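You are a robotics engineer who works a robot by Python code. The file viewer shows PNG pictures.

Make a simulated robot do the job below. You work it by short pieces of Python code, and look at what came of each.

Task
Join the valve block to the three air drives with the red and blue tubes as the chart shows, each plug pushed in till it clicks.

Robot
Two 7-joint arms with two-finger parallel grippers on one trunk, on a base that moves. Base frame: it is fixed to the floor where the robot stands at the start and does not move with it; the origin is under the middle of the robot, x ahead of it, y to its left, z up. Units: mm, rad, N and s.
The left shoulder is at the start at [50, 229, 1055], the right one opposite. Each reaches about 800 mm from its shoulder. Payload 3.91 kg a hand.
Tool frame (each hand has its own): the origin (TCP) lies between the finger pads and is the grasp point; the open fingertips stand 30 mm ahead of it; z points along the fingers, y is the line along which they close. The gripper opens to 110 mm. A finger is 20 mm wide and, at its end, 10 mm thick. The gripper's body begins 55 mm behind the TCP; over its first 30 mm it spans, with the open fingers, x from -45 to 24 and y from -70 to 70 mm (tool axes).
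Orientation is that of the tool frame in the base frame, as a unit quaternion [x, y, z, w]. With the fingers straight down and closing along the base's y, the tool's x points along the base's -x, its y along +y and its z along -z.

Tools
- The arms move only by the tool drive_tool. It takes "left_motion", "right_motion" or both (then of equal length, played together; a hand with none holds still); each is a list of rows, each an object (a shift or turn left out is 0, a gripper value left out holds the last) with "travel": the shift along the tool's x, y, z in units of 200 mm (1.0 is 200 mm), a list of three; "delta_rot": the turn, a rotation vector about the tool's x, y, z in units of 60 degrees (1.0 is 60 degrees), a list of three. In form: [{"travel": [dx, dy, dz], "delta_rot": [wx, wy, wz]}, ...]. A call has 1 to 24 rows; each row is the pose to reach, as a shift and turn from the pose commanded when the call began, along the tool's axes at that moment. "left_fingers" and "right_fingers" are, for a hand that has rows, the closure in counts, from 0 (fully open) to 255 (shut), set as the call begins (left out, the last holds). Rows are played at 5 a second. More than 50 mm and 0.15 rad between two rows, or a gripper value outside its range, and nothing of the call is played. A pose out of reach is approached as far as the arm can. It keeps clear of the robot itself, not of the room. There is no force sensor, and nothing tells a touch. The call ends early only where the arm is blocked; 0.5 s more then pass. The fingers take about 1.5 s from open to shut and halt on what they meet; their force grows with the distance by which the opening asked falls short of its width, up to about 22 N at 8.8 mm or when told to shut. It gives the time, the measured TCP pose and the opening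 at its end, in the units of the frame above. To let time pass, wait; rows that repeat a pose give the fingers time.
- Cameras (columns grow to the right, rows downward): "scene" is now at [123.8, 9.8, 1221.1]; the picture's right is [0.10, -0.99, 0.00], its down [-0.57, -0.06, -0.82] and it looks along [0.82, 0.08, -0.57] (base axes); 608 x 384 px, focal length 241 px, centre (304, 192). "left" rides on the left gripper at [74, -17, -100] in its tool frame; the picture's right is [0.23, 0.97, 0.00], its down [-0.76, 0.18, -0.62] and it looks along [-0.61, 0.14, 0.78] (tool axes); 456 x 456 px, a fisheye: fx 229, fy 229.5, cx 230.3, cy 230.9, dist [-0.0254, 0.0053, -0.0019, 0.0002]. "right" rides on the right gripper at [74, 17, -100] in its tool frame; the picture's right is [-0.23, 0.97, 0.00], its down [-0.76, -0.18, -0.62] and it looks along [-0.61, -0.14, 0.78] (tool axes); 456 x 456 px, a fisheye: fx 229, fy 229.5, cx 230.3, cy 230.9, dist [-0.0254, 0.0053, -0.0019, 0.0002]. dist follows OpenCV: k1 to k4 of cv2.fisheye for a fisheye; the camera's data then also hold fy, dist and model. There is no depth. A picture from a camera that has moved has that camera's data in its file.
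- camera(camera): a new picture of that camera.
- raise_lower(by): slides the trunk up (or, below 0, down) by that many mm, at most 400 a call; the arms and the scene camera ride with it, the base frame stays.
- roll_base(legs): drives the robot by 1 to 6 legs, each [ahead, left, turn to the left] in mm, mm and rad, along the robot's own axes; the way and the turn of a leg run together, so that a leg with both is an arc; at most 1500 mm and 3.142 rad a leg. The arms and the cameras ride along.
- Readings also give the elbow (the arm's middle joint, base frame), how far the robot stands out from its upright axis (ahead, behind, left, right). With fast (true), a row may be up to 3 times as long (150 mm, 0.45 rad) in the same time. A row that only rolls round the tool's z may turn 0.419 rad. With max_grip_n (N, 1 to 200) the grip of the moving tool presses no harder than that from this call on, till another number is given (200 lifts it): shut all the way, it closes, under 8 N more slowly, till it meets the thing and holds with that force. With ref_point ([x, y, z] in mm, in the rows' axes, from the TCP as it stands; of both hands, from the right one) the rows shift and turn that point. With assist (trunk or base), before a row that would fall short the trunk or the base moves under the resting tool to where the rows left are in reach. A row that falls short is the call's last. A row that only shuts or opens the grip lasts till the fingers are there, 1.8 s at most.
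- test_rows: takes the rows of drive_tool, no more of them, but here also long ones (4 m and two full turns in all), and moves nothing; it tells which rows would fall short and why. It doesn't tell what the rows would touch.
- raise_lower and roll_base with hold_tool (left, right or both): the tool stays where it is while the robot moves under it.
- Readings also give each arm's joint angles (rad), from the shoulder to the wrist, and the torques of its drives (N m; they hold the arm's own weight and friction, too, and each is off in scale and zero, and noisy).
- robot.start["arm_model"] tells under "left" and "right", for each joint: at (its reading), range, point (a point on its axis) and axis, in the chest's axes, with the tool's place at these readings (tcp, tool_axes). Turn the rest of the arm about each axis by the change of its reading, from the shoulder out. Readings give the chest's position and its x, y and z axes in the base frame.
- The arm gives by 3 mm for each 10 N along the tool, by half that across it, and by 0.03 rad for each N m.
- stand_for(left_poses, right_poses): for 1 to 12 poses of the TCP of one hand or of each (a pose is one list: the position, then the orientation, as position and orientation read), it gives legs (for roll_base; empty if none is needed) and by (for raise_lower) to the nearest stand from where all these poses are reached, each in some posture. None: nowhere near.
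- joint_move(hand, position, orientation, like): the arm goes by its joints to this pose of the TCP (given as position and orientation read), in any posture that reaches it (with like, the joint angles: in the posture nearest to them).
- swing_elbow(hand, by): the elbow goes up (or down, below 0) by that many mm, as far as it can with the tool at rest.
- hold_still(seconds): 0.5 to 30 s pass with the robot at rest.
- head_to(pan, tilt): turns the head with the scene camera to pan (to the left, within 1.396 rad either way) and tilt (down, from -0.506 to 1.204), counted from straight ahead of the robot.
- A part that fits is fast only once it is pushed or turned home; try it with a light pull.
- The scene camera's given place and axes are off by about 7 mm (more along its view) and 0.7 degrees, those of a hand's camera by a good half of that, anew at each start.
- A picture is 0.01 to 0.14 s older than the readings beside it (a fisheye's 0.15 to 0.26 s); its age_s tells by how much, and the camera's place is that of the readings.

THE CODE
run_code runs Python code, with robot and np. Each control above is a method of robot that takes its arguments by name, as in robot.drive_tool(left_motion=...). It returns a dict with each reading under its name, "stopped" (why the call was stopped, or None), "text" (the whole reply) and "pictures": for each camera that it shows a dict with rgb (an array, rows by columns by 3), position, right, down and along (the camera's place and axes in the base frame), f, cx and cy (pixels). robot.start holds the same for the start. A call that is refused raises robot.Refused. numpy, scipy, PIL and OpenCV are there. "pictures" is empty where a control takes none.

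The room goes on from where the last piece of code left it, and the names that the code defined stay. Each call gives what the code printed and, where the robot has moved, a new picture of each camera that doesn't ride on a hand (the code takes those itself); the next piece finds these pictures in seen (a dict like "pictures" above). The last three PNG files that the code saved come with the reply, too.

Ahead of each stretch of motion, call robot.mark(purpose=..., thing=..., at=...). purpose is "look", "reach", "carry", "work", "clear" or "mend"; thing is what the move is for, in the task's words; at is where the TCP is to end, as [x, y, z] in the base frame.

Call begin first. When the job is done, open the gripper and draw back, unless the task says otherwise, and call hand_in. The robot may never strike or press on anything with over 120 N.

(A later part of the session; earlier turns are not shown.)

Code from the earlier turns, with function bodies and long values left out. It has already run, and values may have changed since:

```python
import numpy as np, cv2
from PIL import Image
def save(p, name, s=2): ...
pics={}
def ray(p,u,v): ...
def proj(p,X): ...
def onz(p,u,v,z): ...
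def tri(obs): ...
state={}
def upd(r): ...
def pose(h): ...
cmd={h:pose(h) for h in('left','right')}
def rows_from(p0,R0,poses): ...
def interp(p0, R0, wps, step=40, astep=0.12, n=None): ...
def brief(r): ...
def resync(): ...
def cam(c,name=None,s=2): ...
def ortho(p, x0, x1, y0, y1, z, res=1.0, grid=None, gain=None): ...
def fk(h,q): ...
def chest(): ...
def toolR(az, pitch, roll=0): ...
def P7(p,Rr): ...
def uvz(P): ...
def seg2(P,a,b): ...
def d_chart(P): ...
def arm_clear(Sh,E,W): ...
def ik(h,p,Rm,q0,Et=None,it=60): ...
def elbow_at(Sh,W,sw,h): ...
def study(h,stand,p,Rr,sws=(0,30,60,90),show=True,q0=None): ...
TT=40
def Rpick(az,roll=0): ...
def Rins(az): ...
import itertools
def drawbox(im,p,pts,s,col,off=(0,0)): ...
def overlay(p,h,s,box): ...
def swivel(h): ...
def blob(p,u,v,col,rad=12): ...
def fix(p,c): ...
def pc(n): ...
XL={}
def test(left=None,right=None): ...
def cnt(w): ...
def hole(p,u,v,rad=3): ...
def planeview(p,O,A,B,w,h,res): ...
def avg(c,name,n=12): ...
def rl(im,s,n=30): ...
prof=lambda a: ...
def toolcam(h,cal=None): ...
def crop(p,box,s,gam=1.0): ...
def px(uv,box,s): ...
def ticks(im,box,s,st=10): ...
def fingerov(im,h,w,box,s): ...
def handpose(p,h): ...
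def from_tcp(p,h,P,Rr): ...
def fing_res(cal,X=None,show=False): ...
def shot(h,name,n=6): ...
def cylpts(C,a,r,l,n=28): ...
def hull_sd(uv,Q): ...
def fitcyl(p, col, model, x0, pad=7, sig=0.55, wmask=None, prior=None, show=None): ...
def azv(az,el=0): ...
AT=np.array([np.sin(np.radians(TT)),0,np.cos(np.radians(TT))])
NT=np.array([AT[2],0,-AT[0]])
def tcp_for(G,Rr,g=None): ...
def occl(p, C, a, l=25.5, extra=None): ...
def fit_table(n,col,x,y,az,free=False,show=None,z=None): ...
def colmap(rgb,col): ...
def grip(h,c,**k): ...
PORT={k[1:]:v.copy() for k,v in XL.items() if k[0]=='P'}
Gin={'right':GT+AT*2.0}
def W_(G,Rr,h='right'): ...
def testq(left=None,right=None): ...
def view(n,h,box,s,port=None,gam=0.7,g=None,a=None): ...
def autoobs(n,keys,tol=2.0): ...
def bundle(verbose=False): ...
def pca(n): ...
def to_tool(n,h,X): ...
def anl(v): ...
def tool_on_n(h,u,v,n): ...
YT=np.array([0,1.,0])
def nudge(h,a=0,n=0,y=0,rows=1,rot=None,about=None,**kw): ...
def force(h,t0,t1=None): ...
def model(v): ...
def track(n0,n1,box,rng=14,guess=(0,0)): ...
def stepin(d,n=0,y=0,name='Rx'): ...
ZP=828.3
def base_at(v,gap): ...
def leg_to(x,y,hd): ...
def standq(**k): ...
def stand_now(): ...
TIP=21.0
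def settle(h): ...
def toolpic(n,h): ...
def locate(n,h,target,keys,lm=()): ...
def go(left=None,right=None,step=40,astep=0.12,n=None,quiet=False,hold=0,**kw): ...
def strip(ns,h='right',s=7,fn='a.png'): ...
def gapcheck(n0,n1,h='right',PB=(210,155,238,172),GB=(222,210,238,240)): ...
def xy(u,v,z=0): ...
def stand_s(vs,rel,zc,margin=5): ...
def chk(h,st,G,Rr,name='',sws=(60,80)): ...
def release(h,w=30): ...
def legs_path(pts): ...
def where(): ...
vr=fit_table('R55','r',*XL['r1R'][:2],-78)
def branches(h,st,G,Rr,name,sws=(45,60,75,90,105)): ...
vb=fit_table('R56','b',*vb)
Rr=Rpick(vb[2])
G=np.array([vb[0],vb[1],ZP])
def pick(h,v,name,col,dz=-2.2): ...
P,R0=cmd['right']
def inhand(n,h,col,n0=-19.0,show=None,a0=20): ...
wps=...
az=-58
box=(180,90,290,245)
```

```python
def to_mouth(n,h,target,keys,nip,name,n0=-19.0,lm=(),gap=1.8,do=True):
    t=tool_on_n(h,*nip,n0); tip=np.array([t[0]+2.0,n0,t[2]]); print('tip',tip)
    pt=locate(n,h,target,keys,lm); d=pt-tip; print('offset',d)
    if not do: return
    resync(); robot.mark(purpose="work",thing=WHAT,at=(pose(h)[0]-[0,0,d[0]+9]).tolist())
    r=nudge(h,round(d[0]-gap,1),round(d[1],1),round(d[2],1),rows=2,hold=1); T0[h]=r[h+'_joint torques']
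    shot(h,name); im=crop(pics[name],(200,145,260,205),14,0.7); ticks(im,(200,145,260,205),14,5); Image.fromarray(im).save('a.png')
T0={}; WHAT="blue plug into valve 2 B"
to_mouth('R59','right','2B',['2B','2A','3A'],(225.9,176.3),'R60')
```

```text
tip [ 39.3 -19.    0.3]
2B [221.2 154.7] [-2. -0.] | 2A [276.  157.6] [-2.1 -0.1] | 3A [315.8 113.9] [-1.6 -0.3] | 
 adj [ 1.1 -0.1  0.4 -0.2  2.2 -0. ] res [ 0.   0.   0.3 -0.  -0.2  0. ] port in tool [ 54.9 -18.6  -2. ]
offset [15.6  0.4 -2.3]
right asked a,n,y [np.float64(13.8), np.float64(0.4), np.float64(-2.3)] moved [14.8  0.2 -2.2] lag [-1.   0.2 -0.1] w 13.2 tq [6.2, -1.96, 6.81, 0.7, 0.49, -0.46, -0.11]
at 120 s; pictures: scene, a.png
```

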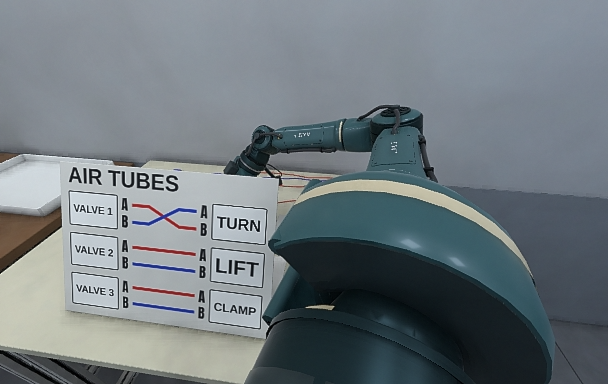

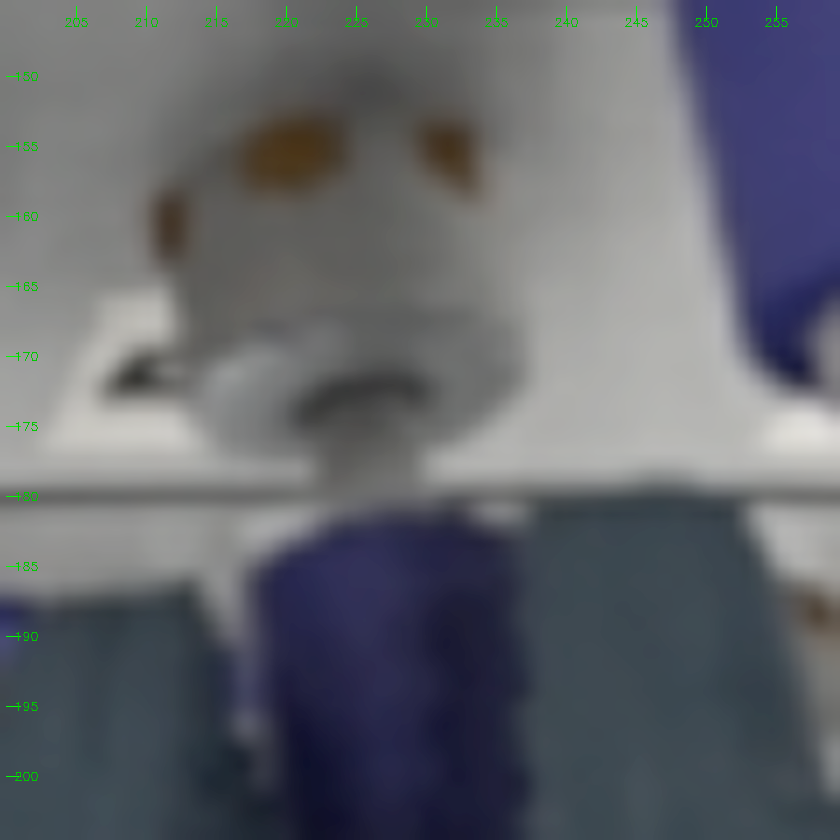

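```python
def press(h,name,y=0,n=0):
    t0=T0[h]; z0=pose(h)[0][2]
    if abs(y)>0.4 or abs(n)>0.4:
        p0,R0=cmd[h]; go(**{h:[(p0+R0.apply(y*YT+n*NT+0.5*AT),R0)]},n=1,quiet=True)
    r=nudge(h,8,0,0,rows=2); F=force(h,t0); dz=z0-pose(h)[0][2]; print('  F',F,'in %.1f'%dz)
    if dz<2.2 and F[0]>6 or np.hypot(F[1],F[2])>7:
        shot(h,name); strip([name],h,9); print('CHECK'); return
    for i in range(3):
        d=8.0 if i==0 else float(np.clip((16.5-F[0])/1.9,1.5,4))
        r=nudge(h,round(d,1),0,0,rows=2 if d>4 else 1,hold=1 if i==0 else 0); F=force(h,t0); dz=z0-pose(h)[0][2]; print('  F',F,'in %.1f'%dz)
        if F[0]>14.5: break
    shot(h,name); strip(['R51' if h=='right' else name,name],h,9)
def pull(h,n0,name,k=1.9):
    t0=T0[h]; F=force(h,t0); robot.mark(purpose="work",thing="light pull: "+WHAT,at=(pose(h)[0]+[0,0,2]).tolist())
    r=nudge(h,-round((F[0]+4)/k,1),0,0,rows=2,hold=1); F=force(h,t0); print('  F',F)
    for i in range(2):
        if F[0]>-2.8:
            r=nudge(h,-round(max(1.0,(F[0]+4)/2.3),1),0,0,rows=1,hold=1); F=force(h,t0); print('  F',F)
    shot(h,name); strip([n0,name],h,9)
press('right','R61')
```

```text
right asked a,n,y [8, 0, 0] moved [ 2.9  0.3 -1.3] lag [ 4.1 -0.2  1.2] w 13.2 tq [4.94, -3.18, 4.97, 0.44, 0.03, -0.55, -0.1]
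  F [ 6.2 -2.8 -1.9] in 2.9
right asked a,n,y [8.0, 0, 0] moved [5.9 2.  3.4] lag [ 6.2 -2.1 -2.2] w 13.2 tq [2.68, -3.9, 2.81, 0.16, -0.28, -0.53, -0.13]
  F [12.8 -4.9 -3.1] in 8.8
right asked a,n,y [1.9, 0, 0] moved [0.1 0.1 0.1] lag [ 8.  -2.2 -2.3] w 13.2 tq [1.92, -3.47, 2.29, 1.33, -0.41, -0.22, -0.06]
  F [13.7 -4.7 -1.2] in 8.9
right asked a,n,y [1.5, 0, 0] moved [0.  0.1 0.1] lag [ 9.5 -2.3 -2.3] w 13.2 tq [1.03, -3.86, 1.28, 0.24, -0.69, -0.34, -0.14]
  F [17.  -5.1 -3.1] in 8.9
at 122 s; pictures: scene, a.png
```

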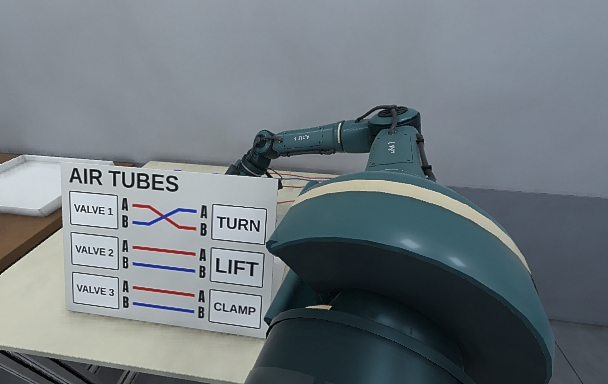

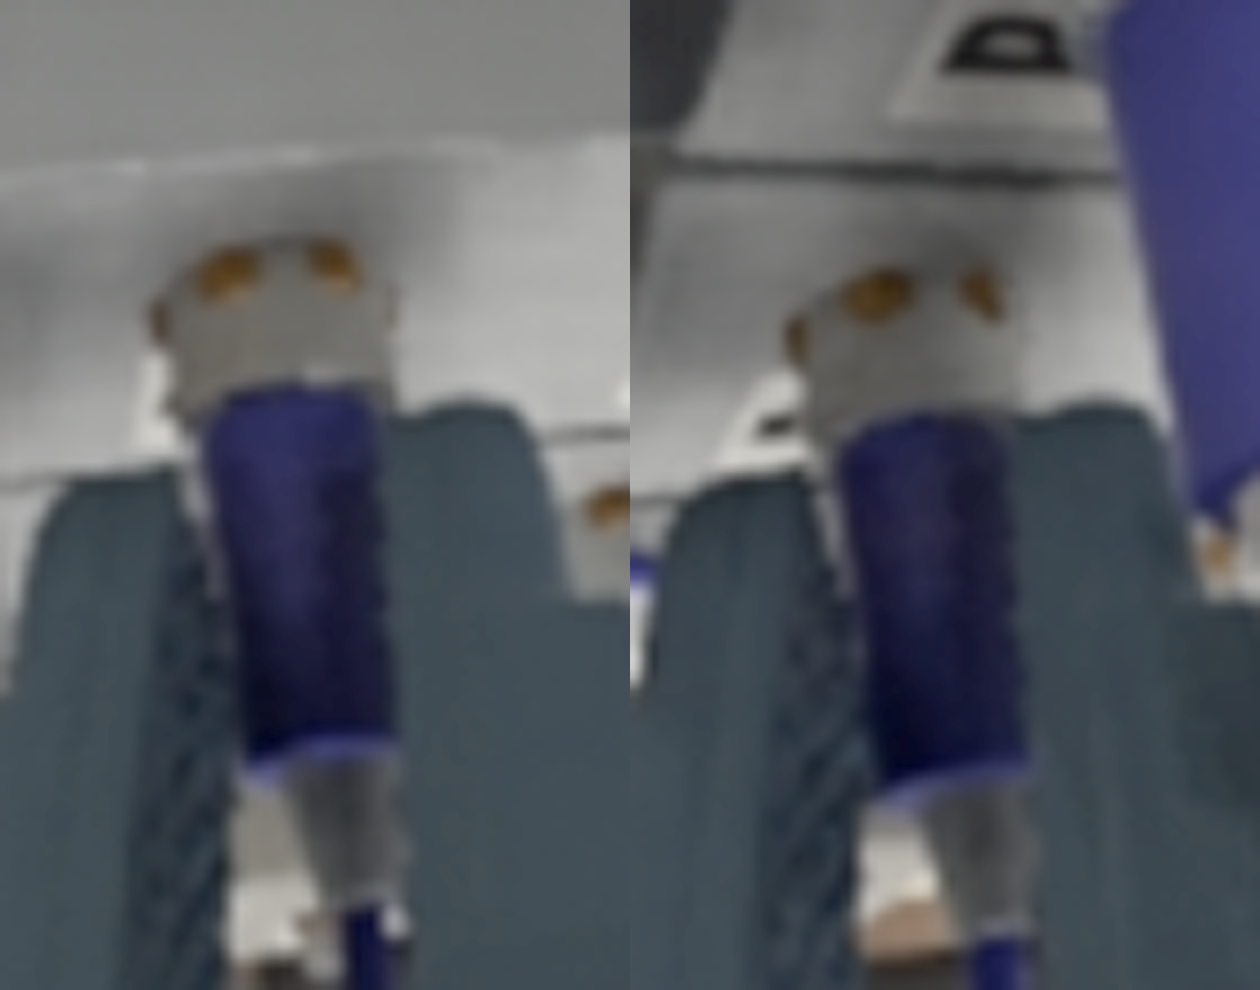

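```python
pull('right','R61','R62',k=1.75)
```

```text
right asked a,n,y [np.float64(-12.0), 0, 0] moved [-0.4 -0.6 -0.2] lag [-2.1 -1.7 -2.1] w 13.2 tq [8.54, -2.52, 8.42, 0.75, 0.66, -0.6, -0.04]
  F [-4.1  0.  -0. ]
at 123 s; pictures: scene, a.png
```

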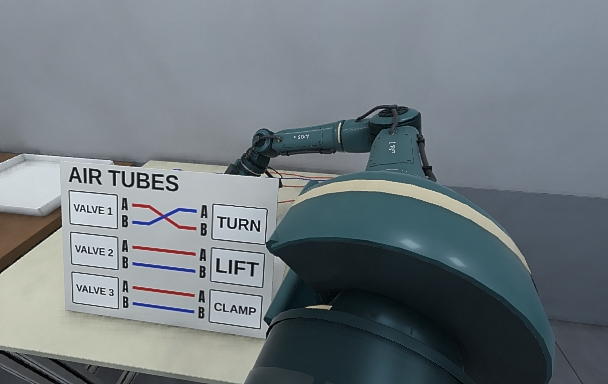

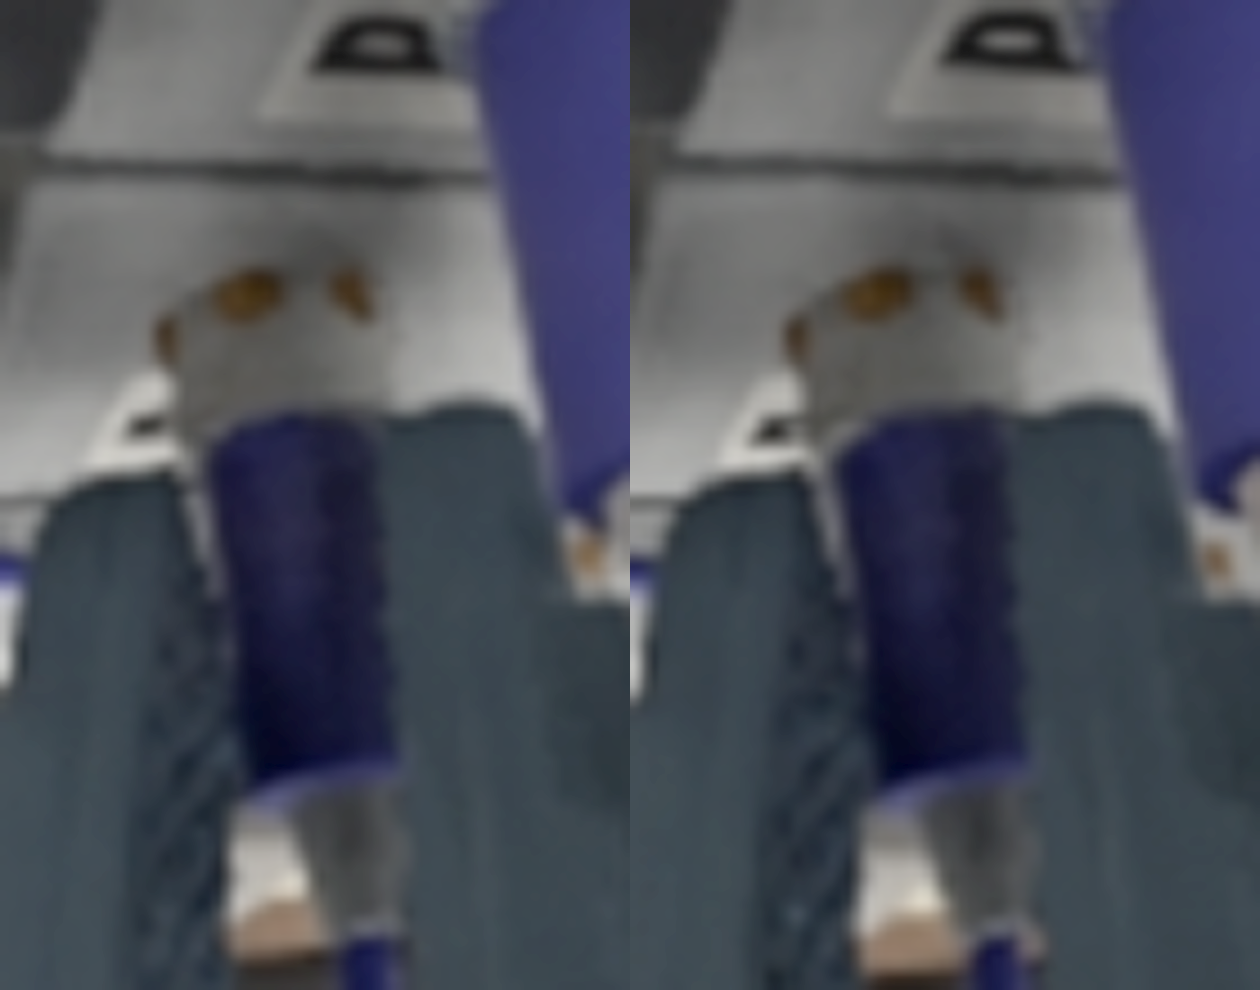

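```python
robot.mark(purpose="clear",thing="blue plug in valve 2 B",at=[800,170,1040])
b=release('right',26)
r=go(right=[b,([800,170,1040],toolR(-65,-28))],step=30,hold=1); print(swivel('right'))
shot('right','R63'); save(pics['R63'],'right.png')
Image.fromarray(ortho(pc('R63'),600,900,100,560,885,0.4,50)).save('a.png')
```

```text
right asked a,n,y [3.0, 0, 0] moved [-0.2 -1.3 -2.2] lag [ 1.1 -0.4  0.1] w 26.4 tq [5.53, -1.8, 5.8, 0.27, 0.31, -0.23, -0.12]
left [ -69.7  266.7 1128.3] [0.977, -0.211, -0.003, -0.002] w 110.1 elbow [-307.5, 101.5, 1242.6] q [2.602, 1.234, -2.11, 2.126, -1.073, 1.792, -0.969]
right [ 800.8  172.8 1039.8] [0.818, -0.521, -0.208, -0.128] w 26.5 elbow [713.8, -172.6, 1141.7] q [1.78, 1.731, -1.553, 1.531, -1.258, 1.45, 2.349]
t 125.7 base [175.9, -101.2, 1.402] chest [178.2, -104.3, 1148.1] stopped None
right swivel 101 d 470 clear 150/272
at 126 s; pictures: scene, right.png, a.png
```

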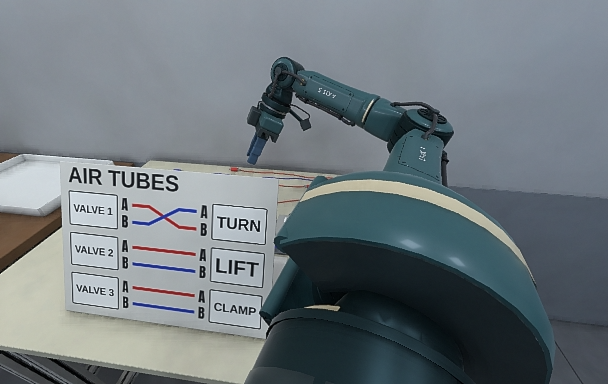

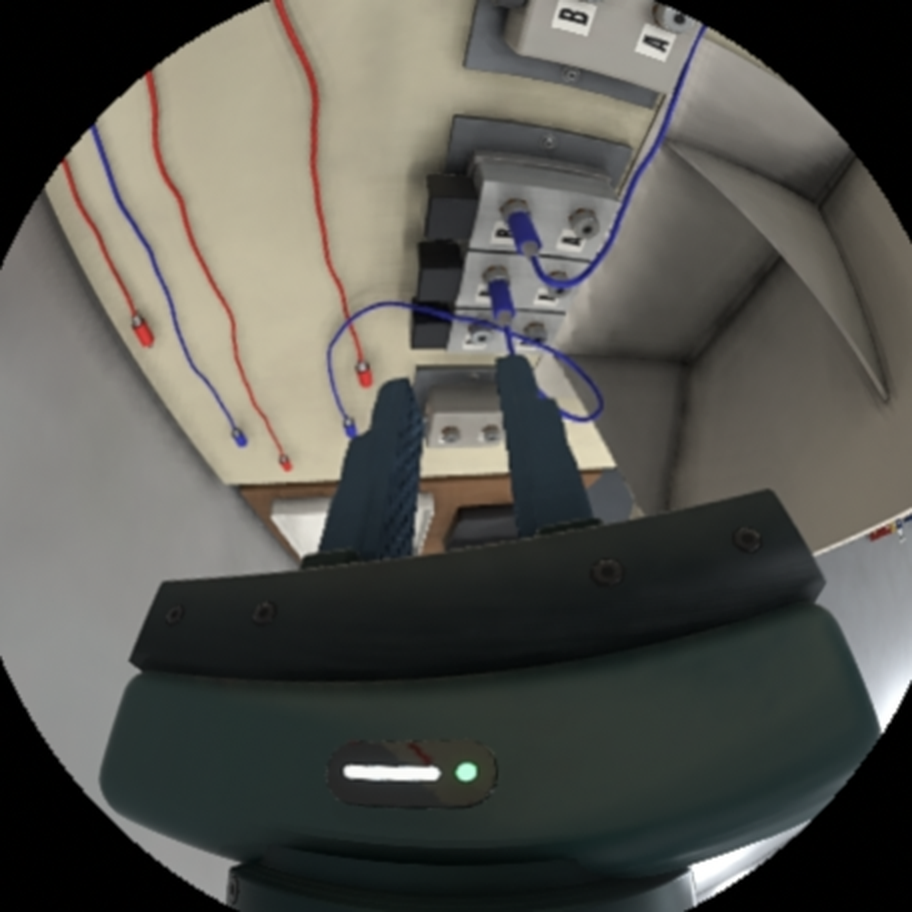

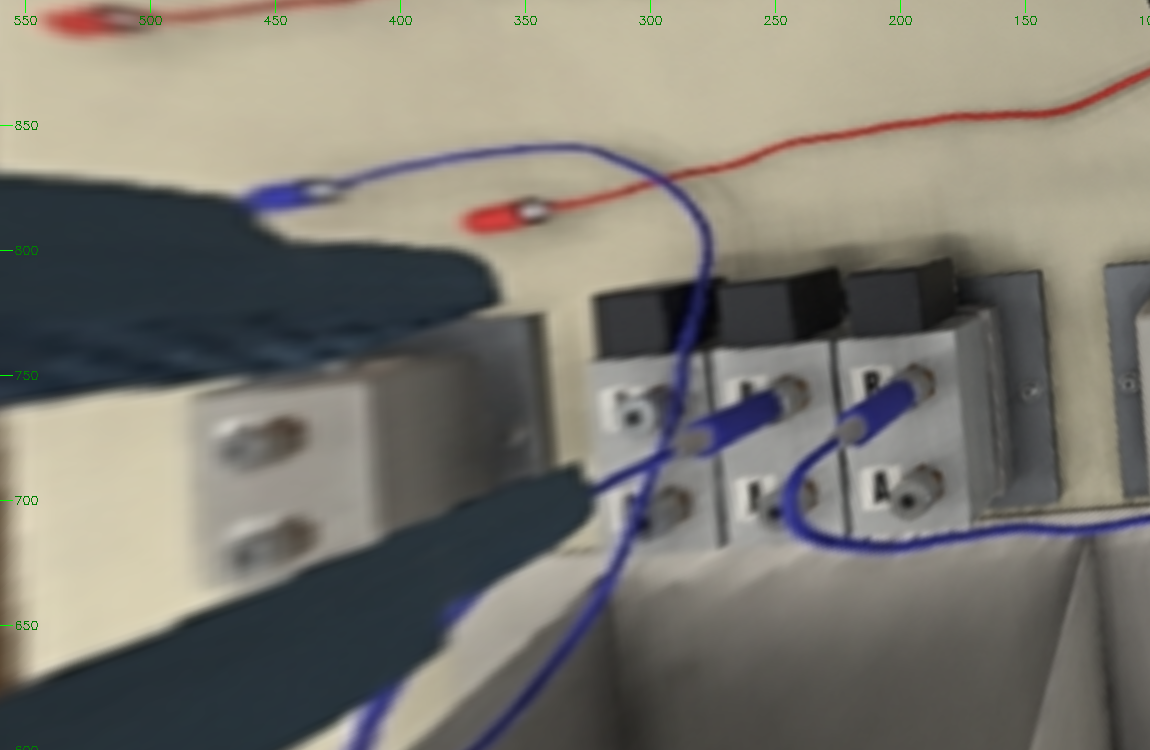

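```python
resync(); Rr=Rpick(vr[2]); G=np.array([vr[0],vr[1],ZP])
wps=[([880,0,1030],toolR(-72,15)),(tcp_for(G+[0,0,70],Rr),Rr)]
print(testq(right=wps+[(tcp_for(G,Rr),Rr)]))
robot.mark(purpose="reach",thing="plug of the first red tube",at=tcp_for(G,Rr).tolist())
r=go(right=wps,right_fingers=cnt(34),hold=1); print(swivel('right'))
shot('right','R64'); save(pics['R64'],'right.png')
vr=fit_table('R64','r',*vr,show='a.png'); print(vr)
```

```text
every row is in reach
left [ -69.9  266.7 1128.3] [0.977, -0.211, -0.002, -0.001] w 110.1 elbow [-306.8, 103.3, 1243.2] q [2.588, 1.237, -2.093, 2.128, -1.077, 1.796, -0.965]
right [ 938.5 -122.8  917.9] [0.709, -0.563, 0.334, 0.262] w 34.2 elbow [714.2, -181.4, 1159.4] q [1.218, 1.754, -1.688, 1.278, -2.035, 1.726, 2.313]
t 128.6 base [175.9, -101.2, 1.402] chest [178.0, -103.8, 1149.1] stopped None
right swivel 66 d 517 clear 158/182
[ 942.8 -140.1  -76.9]
at 129 s; pictures: scene, right.png, a.png
```

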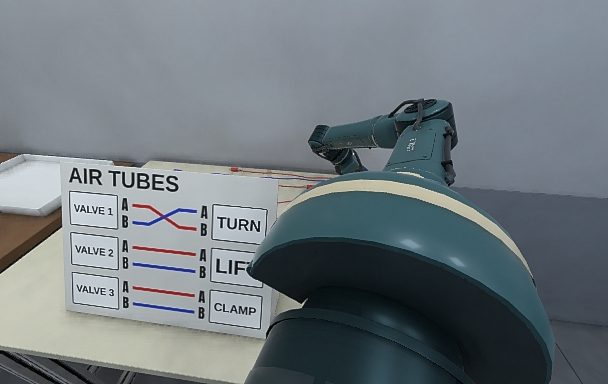

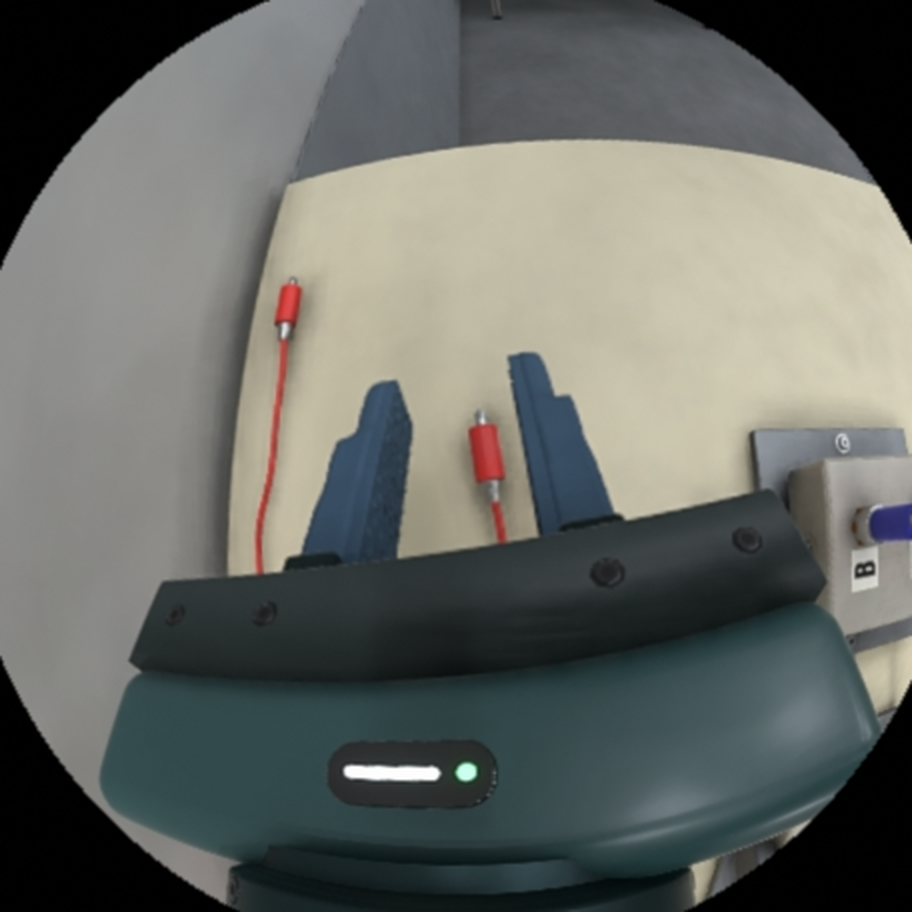

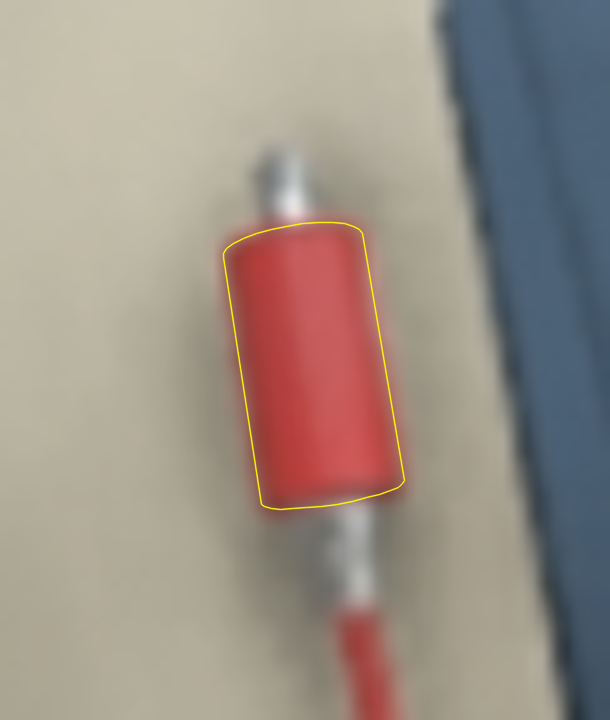

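```python
GT=np.array([-2.8,0,28.5])+AT*1.0
tip=pick('right',vr,'R65','r')
P,R0=cmd['right']; az=-80
w1=[(P+[0,-10,30],R0),W_([935,-360,950],toolR(-80,25))]
w2=[W_([900,-120,1010],toolR(-80,-5)),W_(PORT['TB']+[40,-5,115],Rins(az)),W_(PORT['TB']+[0,0,TIP+16],Rins(az))]
print(testq(right=w1+w2+[W_(PORT['TB'],Rins(az))]))
```

```text
lag [ 1.3  0.4 -0.8] right swivel 53 d 535 clear 134/112 [1.112, 1.618, -1.833, 1.157, -1.908, 1.527, 2.41]
right width 12.9 [936.7, -120.3, 847.5] None
in hand a,y [22.5 -0. ] tip [ 43.5 -19.   -0. ]
every row is in reach
at 131 s; pictures: scene, a.png
```

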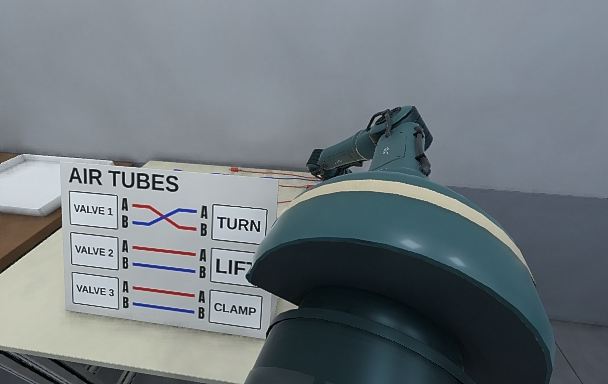

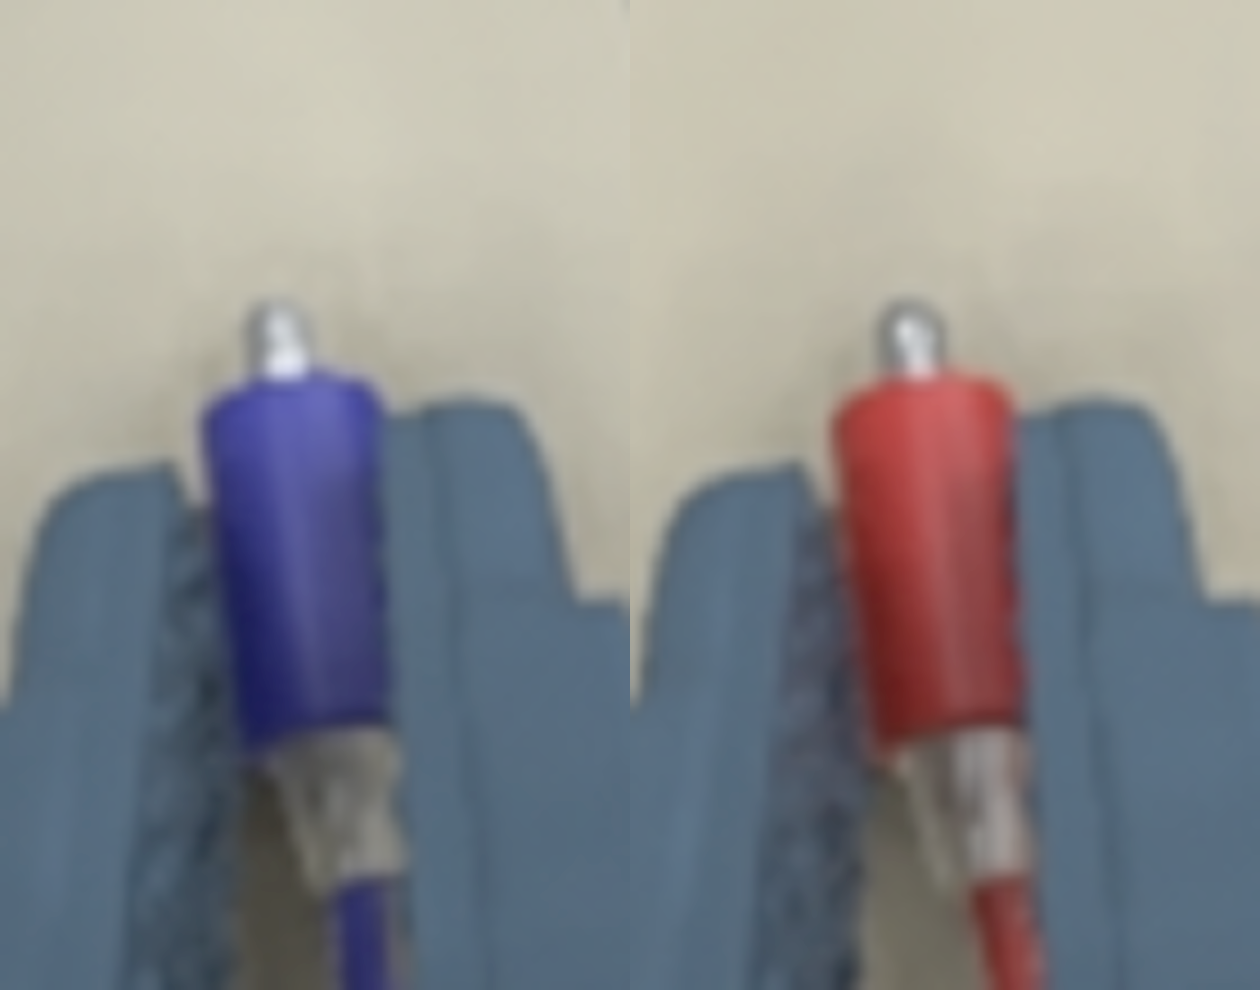

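```python
import inspect
print(pose('right'))
print(w1); print(w2)
```

```text
(array([ 936.7, -120.3,  847.5]), Rotation.from_matrix(array([[ 0.1, -1. ,  0.2],
                            [-0.6, -0.2, -0.7],
                            [ 0.8, -0. , -0.6]])))
[(array([ 938.1, -129.7,  876.6]), Rotation.from_matrix(array([[ 0.1, -1. ,  0.2],
                            [-0.6, -0.2, -0.7],
                            [ 0.8,  0. , -0.6]]))), (array([ 932.8, -347.9,  976.7]), Rotation.from_matrix(array([[ 0.2, -1. ,  0.1],
                            [-0.9, -0.2, -0.4],
                            [ 0.4, -0. , -0.9]])))]
[(array([ 900.4, -122.6, 1039.3]), Rotation.from_matrix(array([[ 0.2, -1. , -0. ],
                            [-1. , -0.2,  0.1],
                            [-0.1,  0. , -1. ]]))), (array([ 793.7,   36.2, 1014.8]), Rotation.from_matrix(array([[ 0.1, -1. , -0.1],
                            [-0.8, -0.2,  0.6],
                            [-0.6, -0. , -0.8]]))), (array([753.7,  41.2, 936.8]), Rotation.from_matrix(array([[ 0.1, -1. , -0.1],
                            [-0.8, -0.2,  0.6],
                            [-0.6, -0. , -0.8]])))]
at 131 s; pictures: none, as the robot has not moved
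```

```python
print(AT,NT,YT,GT,Gin,TT,XL)
print(list(pics.keys()))
shot('right','R100'); save(pics['R100'],'a.png')
```

```text
[0.6 0.  0.8] [ 0.8  0.  -0.6] [0. 1. 0.] [-2.2  0.  29.3] {'right': array([-0.1, -0. , 29.4])} 40 {'b1R': array([878.6, -42.1, 828.9]), 'r1R': array([ 940.2, -140.7,  828.9]), 'r2R': array([969. ,  56.2, 829. ]), 'b2R': array([1026.9,  -19.5,  828.9]), 'r3R': array([1067.2, -227.3,  828.9]), 'r3L': array([1016.6,  364.8,  828.9]), 'r2L': array([904.8, 647.2, 829. ]), 'b1L': array([828.5, 544.8, 828.9]), 'r1L': array([805.3, 437.8, 828.9]), 'b2L': array([956.3, 570.1, 828.9]), 'bfL': array([407.6, 330.1, 828.9]), 'bfR': array([ 458.9, -263.7,  828.9]), 'P3A': array([693.9, 200.6, 877.4]), 'P2A': array([689.1, 255.3, 877.4]), 'P1A': array([684.3, 310. , 877.4]), 'P3B': array([737.7, 204.2, 877.4]), 'P2B': array([732.9, 258.9, 877.4]), 'P1B': array([728.1, 313.6, 877.4]), 'PTA': array([706.6,  56.3, 877.4]), 'PTB': array([750.4,  59.9, 877.4]), 'PLA': array([670.1, 474.2, 877.4]), 'PLB': array([713.9, 477.8, 877.4]), 'PCA': array([ 721.2, -112.9,  877.4]), 'PCB': array([ 765. , -109.3,  877.4])}
['scene', 'left', 'right', 'scene1', 'left1', 'right1', 'L2', 'S2', 'R2', 'S0', 'L0', 'R0', 'S1', 'L1', 'R1', 'L3', 'R3', 'S3', 'L4', 'L5', 'R4', 'L6', 'R5', 'L7', 'R6', 'L8', 'L9', 'R7', 'S4', 'L10', 'R8', 'S5', 'R9', 'R10', 'R11', 'R12', 'R13', 'R14', 'R15', 'R16', 'R17', 'R18', 'R19', 'R20', 'R21', 'R22', 'R23', 'R24', 'R25', 'R26', 'R27', 'R28', 'R29', 'R30', 'R31', 'R32', 'R33', 'R34', 'R35', 'L11', 'S6', 'R40', 'S7', 'R41a', 'R41b', 'R41c', 'S8', 'S9', 'R42', 'S10', 'R43', 'S11', 'R44', 'S12', 'R45', 'S13', 'R46', 'S14', 'R47', 'S15', 'R48', 'R49', 'R50', 'R51', 'R52', 'R53', 'R54', 'R55', 'R56', 'R57', 'R58', 'R59', 'R60', 'R61', 'R62', 'R63', 'R64',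 'R65']
at 131 s; pictures: a.png
```

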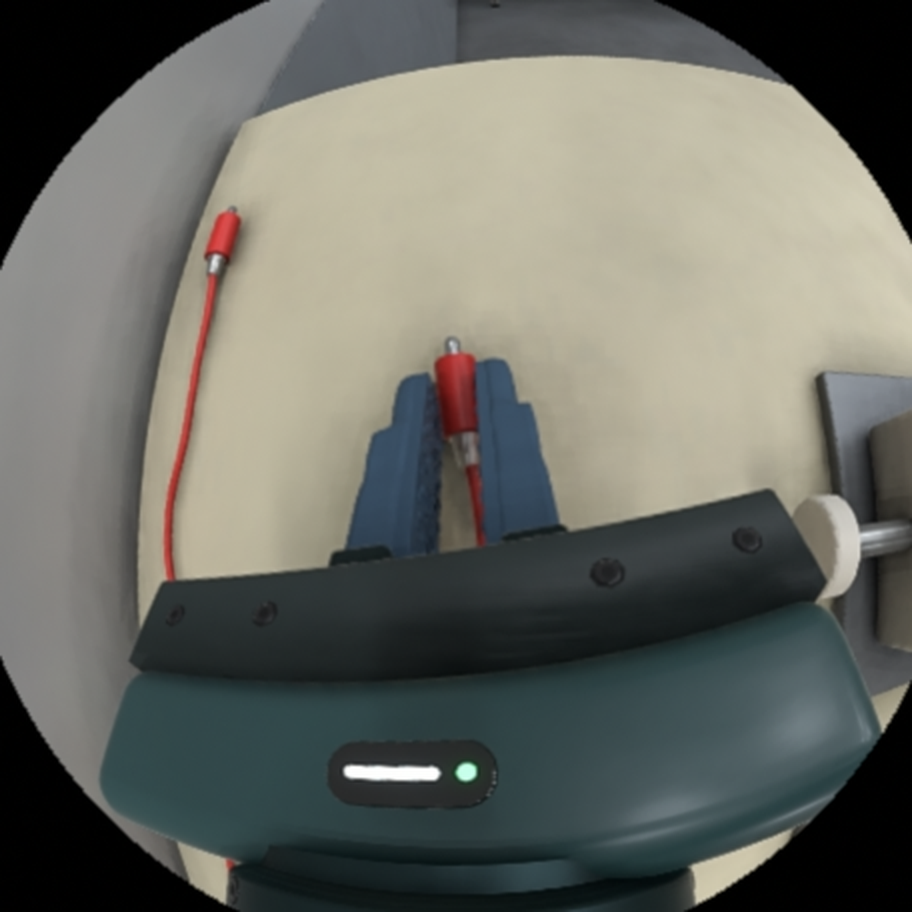

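```python
WHAT="red tube V1A-TURN B, plug for TURN B"
robot.mark(purpose="carry",thing=WHAT,at=w2[-1][0].tolist())
r=go(right=w1+w2[:2],step=40,hold=1)
print(swivel('right'))
shot('right','R66'); shot('scene','S16'); save(pics['R66'],'a.png')
```

```text
left [ -69.7  266.7 1128.2] [0.977, -0.211, -0.003, -0.002] w 110.1 elbow [-308.7, 102.9, 1244.0] q [2.585, 1.241, -2.096, 2.133, -1.082, 1.791, -0.965]
right [ 789.7   36.1 1018.1] [0.722, -0.601, -0.262, -0.221] w 12.9 elbow [623.4, -319.4, 1116.7] q [1.737, 2.29, -1.571, 1.861, -1.14, 1.225, 2.307]
t 135.0 base [175.9, -101.2, 1.402] chest [178.9, -102.6, 1150.4] stopped None
right swivel 100 d 398 clear 201/247
at 135 s; pictures: scene, a.png
```

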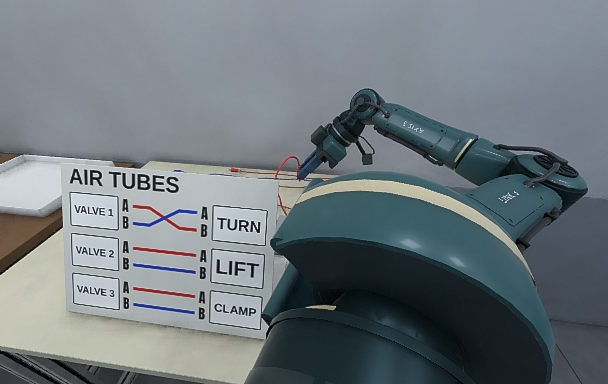

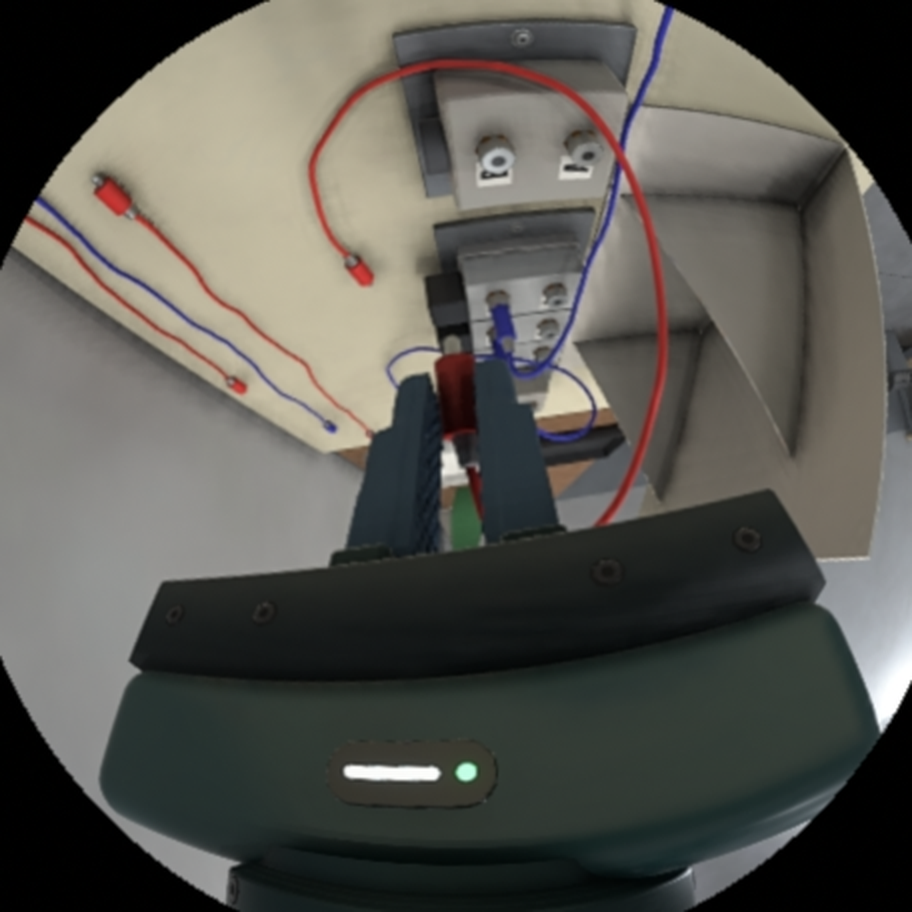

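```python
p=pc('R66'); X=onz(p,180,135.5,ZP); print(X)
im=ortho(p,640,1100,-100,700,ZP,res=1.0,grid=50); Image.fromarray(im).save('b.png')
r=go(right=w2[2:],step=30,hold=1)
print(swivel('right'))
shot('right','R67'); save(pics['R67'],'a.png')
Image.fromarray(view('R67','right',(180,90,290,245),7,['TA','TB','3A','3B'])).save('c.png')
```

```text
[837.8 203.3 828.3]
left [ -69.8  266.7 1128.1] [0.977, -0.211, -0.003, -0.002] w 110.1 elbow [-309.7, 105.1, 1242.2] q [2.585, 1.239, -2.096, 2.131, -1.08, 1.792, -0.965]
right [751.2  39.3 936.4] [0.722, -0.602, -0.261, -0.221] w 12.9 elbow [609.1, -331.7, 1103.9] q [1.765, 2.363, -1.84, 1.993, -1.243, 0.995, 2.278]
t 136.7 base [175.9, -101.1, 1.402] chest [178.5, -103.3, 1149.2] stopped None
right swivel 92 d 366 clear 156/225
at 137 s; pictures: scene, b.png, a.png, c.png
```

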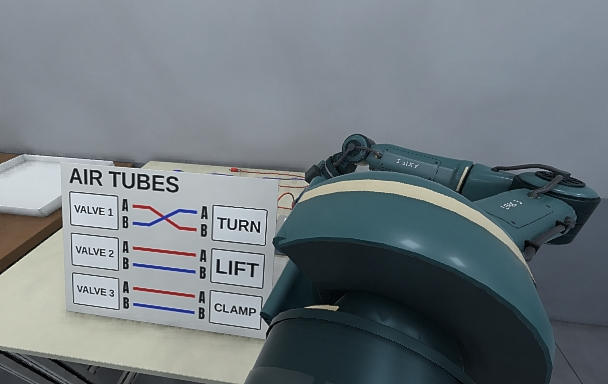

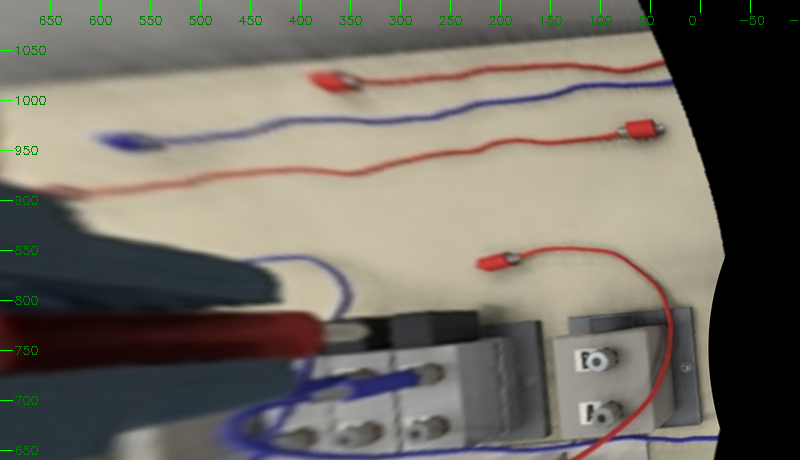

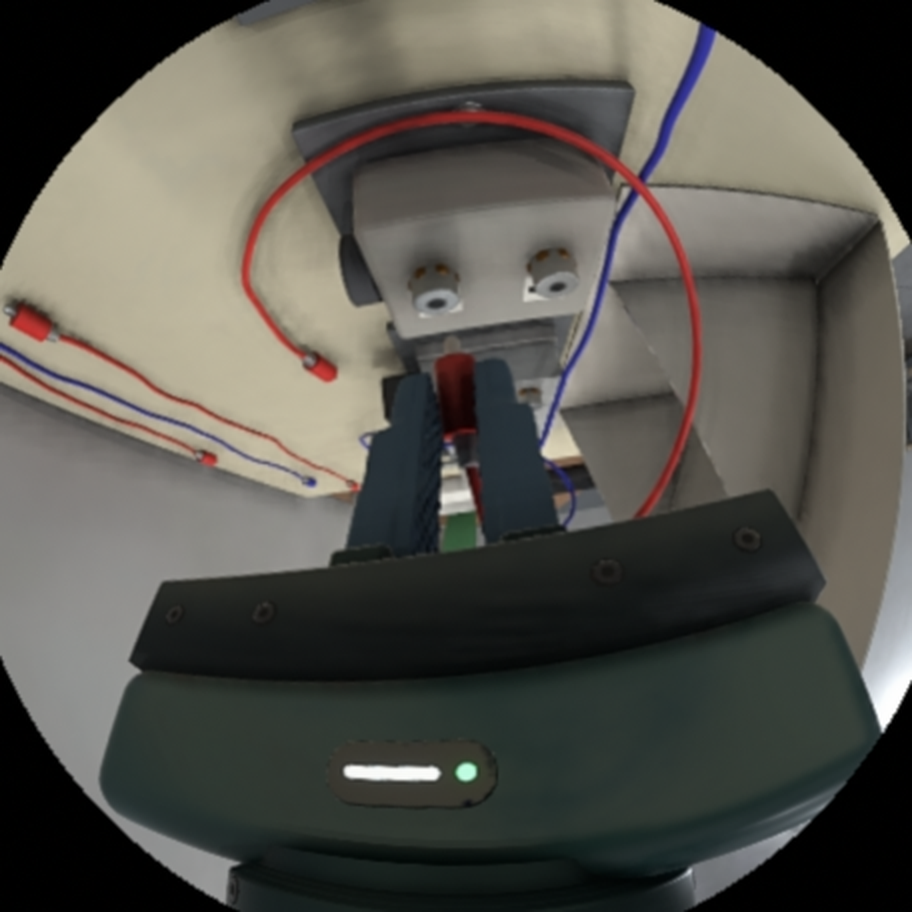

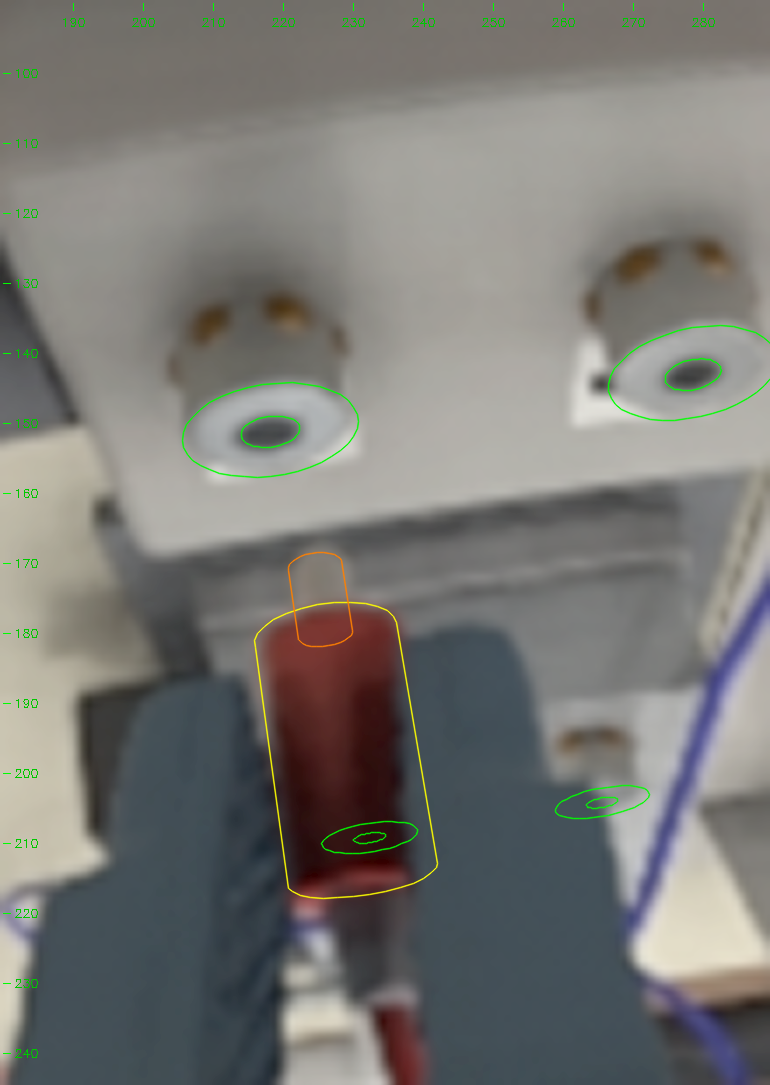

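```python
to_mouth('R67','right','TB',['TA','TB'],(225.6,171.8),'R68')
```

```text
tip [ 42.7 -19.    0.6]
TA [278.5 143.1] [-0.2  0.1] | TB [218.2 151.2] [-0.4  0.3] | 
 adj [ 0.2 -0.2  0.2  0.1  0.1  0.3] res [-0.1  0.1  0.1 -0.1] port in tool [ 58.8 -20.3  -2.8]
offset [16.2 -1.3 -3.4]
right asked a,n,y [np.float64(14.4), np.float64(-1.3), np.float64(-3.4)] moved [16.2 -3.  -4.1] lag [-1.8  1.7  0.7] w 12.9 tq [-1.56, -2.32, 6.34, 1.77, 0.29, -0.53, -0.06]
at 138 s; pictures: scene, a.png
```

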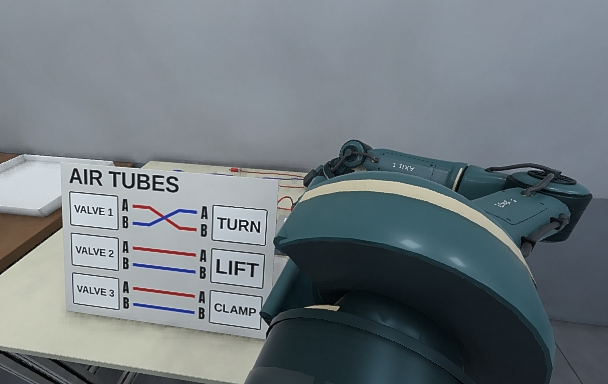

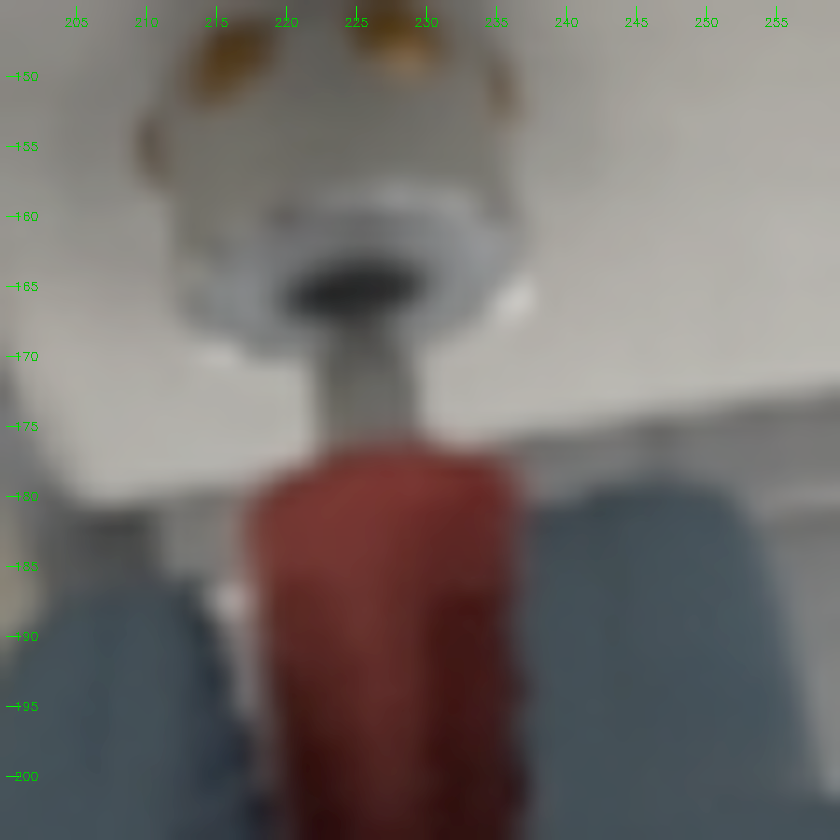

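```python
press('right','R69')
```

```text
right asked a,n,y [8, 0, 0] moved [ 0.   0.6 -0.3] lag [6.2 1.1 1. ] w 12.9 tq [-3.38, -3.11, 1.83, 0.6, -0.51, 0.46, -0.07]
  F [13.4 -2.7 -0.4] in 0.0
CHECK
at 140 s; pictures: scene, a.png
```

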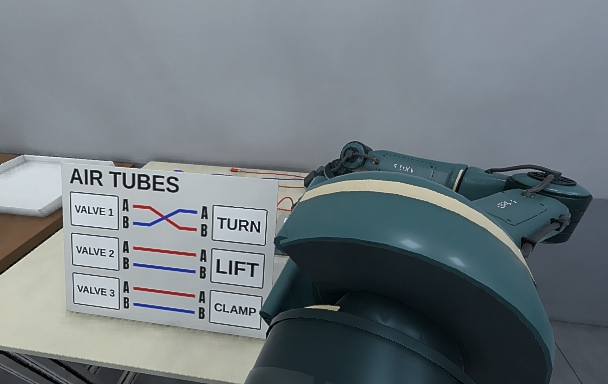

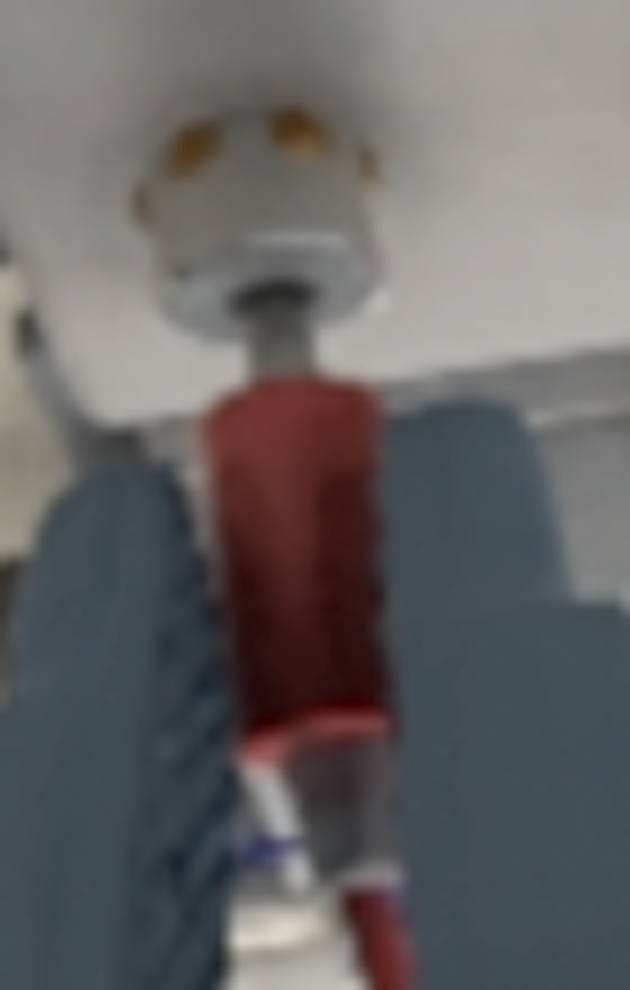

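```python
box=(205,150,250,190)
ims=[]
for n in ['R68','R69']:
    im=crop(pics[n],box,16,0.7); ticks(im,box,16,5); ims.append(im)
Image.fromarray(np.concatenate(ims,1)).save('a.png')
print(hole(pics['R68'],224.8,165.2,rad=5))
for n in ['R68','R69']: print(anl(to_tool(n,'right',PORT['TB'])))
# ray intersections with a=const
def on_a(u,v,a,h='right'):
    o,d=ray(toolcam(h),u,v); X=o+d*(a-o@AT)/(d@AT); return anl(X)
for v in (165.2,166,167,168,169,170,171.8): print(v,on_a(225,v,42.7),tool_on_n('right',225,v,-19))
```

```text
(np.float64(224.75237998903643), np.float64(165.53485435436968))
[ 42.8 -17.4   1.5]
[ 43.1 -17.4   2. ]
165.2 [ 42.7 -13.4   1.5] [ 45.7 -19.    0.9]
166 [ 42.7 -14.5   1.3] [ 45.1 -19.    0.8]
167 [ 42.7 -15.9   1. ] [ 44.4 -19.    0.7]
168 [ 42.7 -17.3   0.8] [ 43.6 -19.    0.6]
169 [ 42.7 -18.7   0.5] [ 42.9 -19.    0.4]
170 [ 42.7 -20.2   0.2] [ 42.1 -19.    0.3]
171.8 [ 42.7 -22.8  -0.3] [ 40.8 -19.    0.2]
at 140 s; pictures: a.png
```

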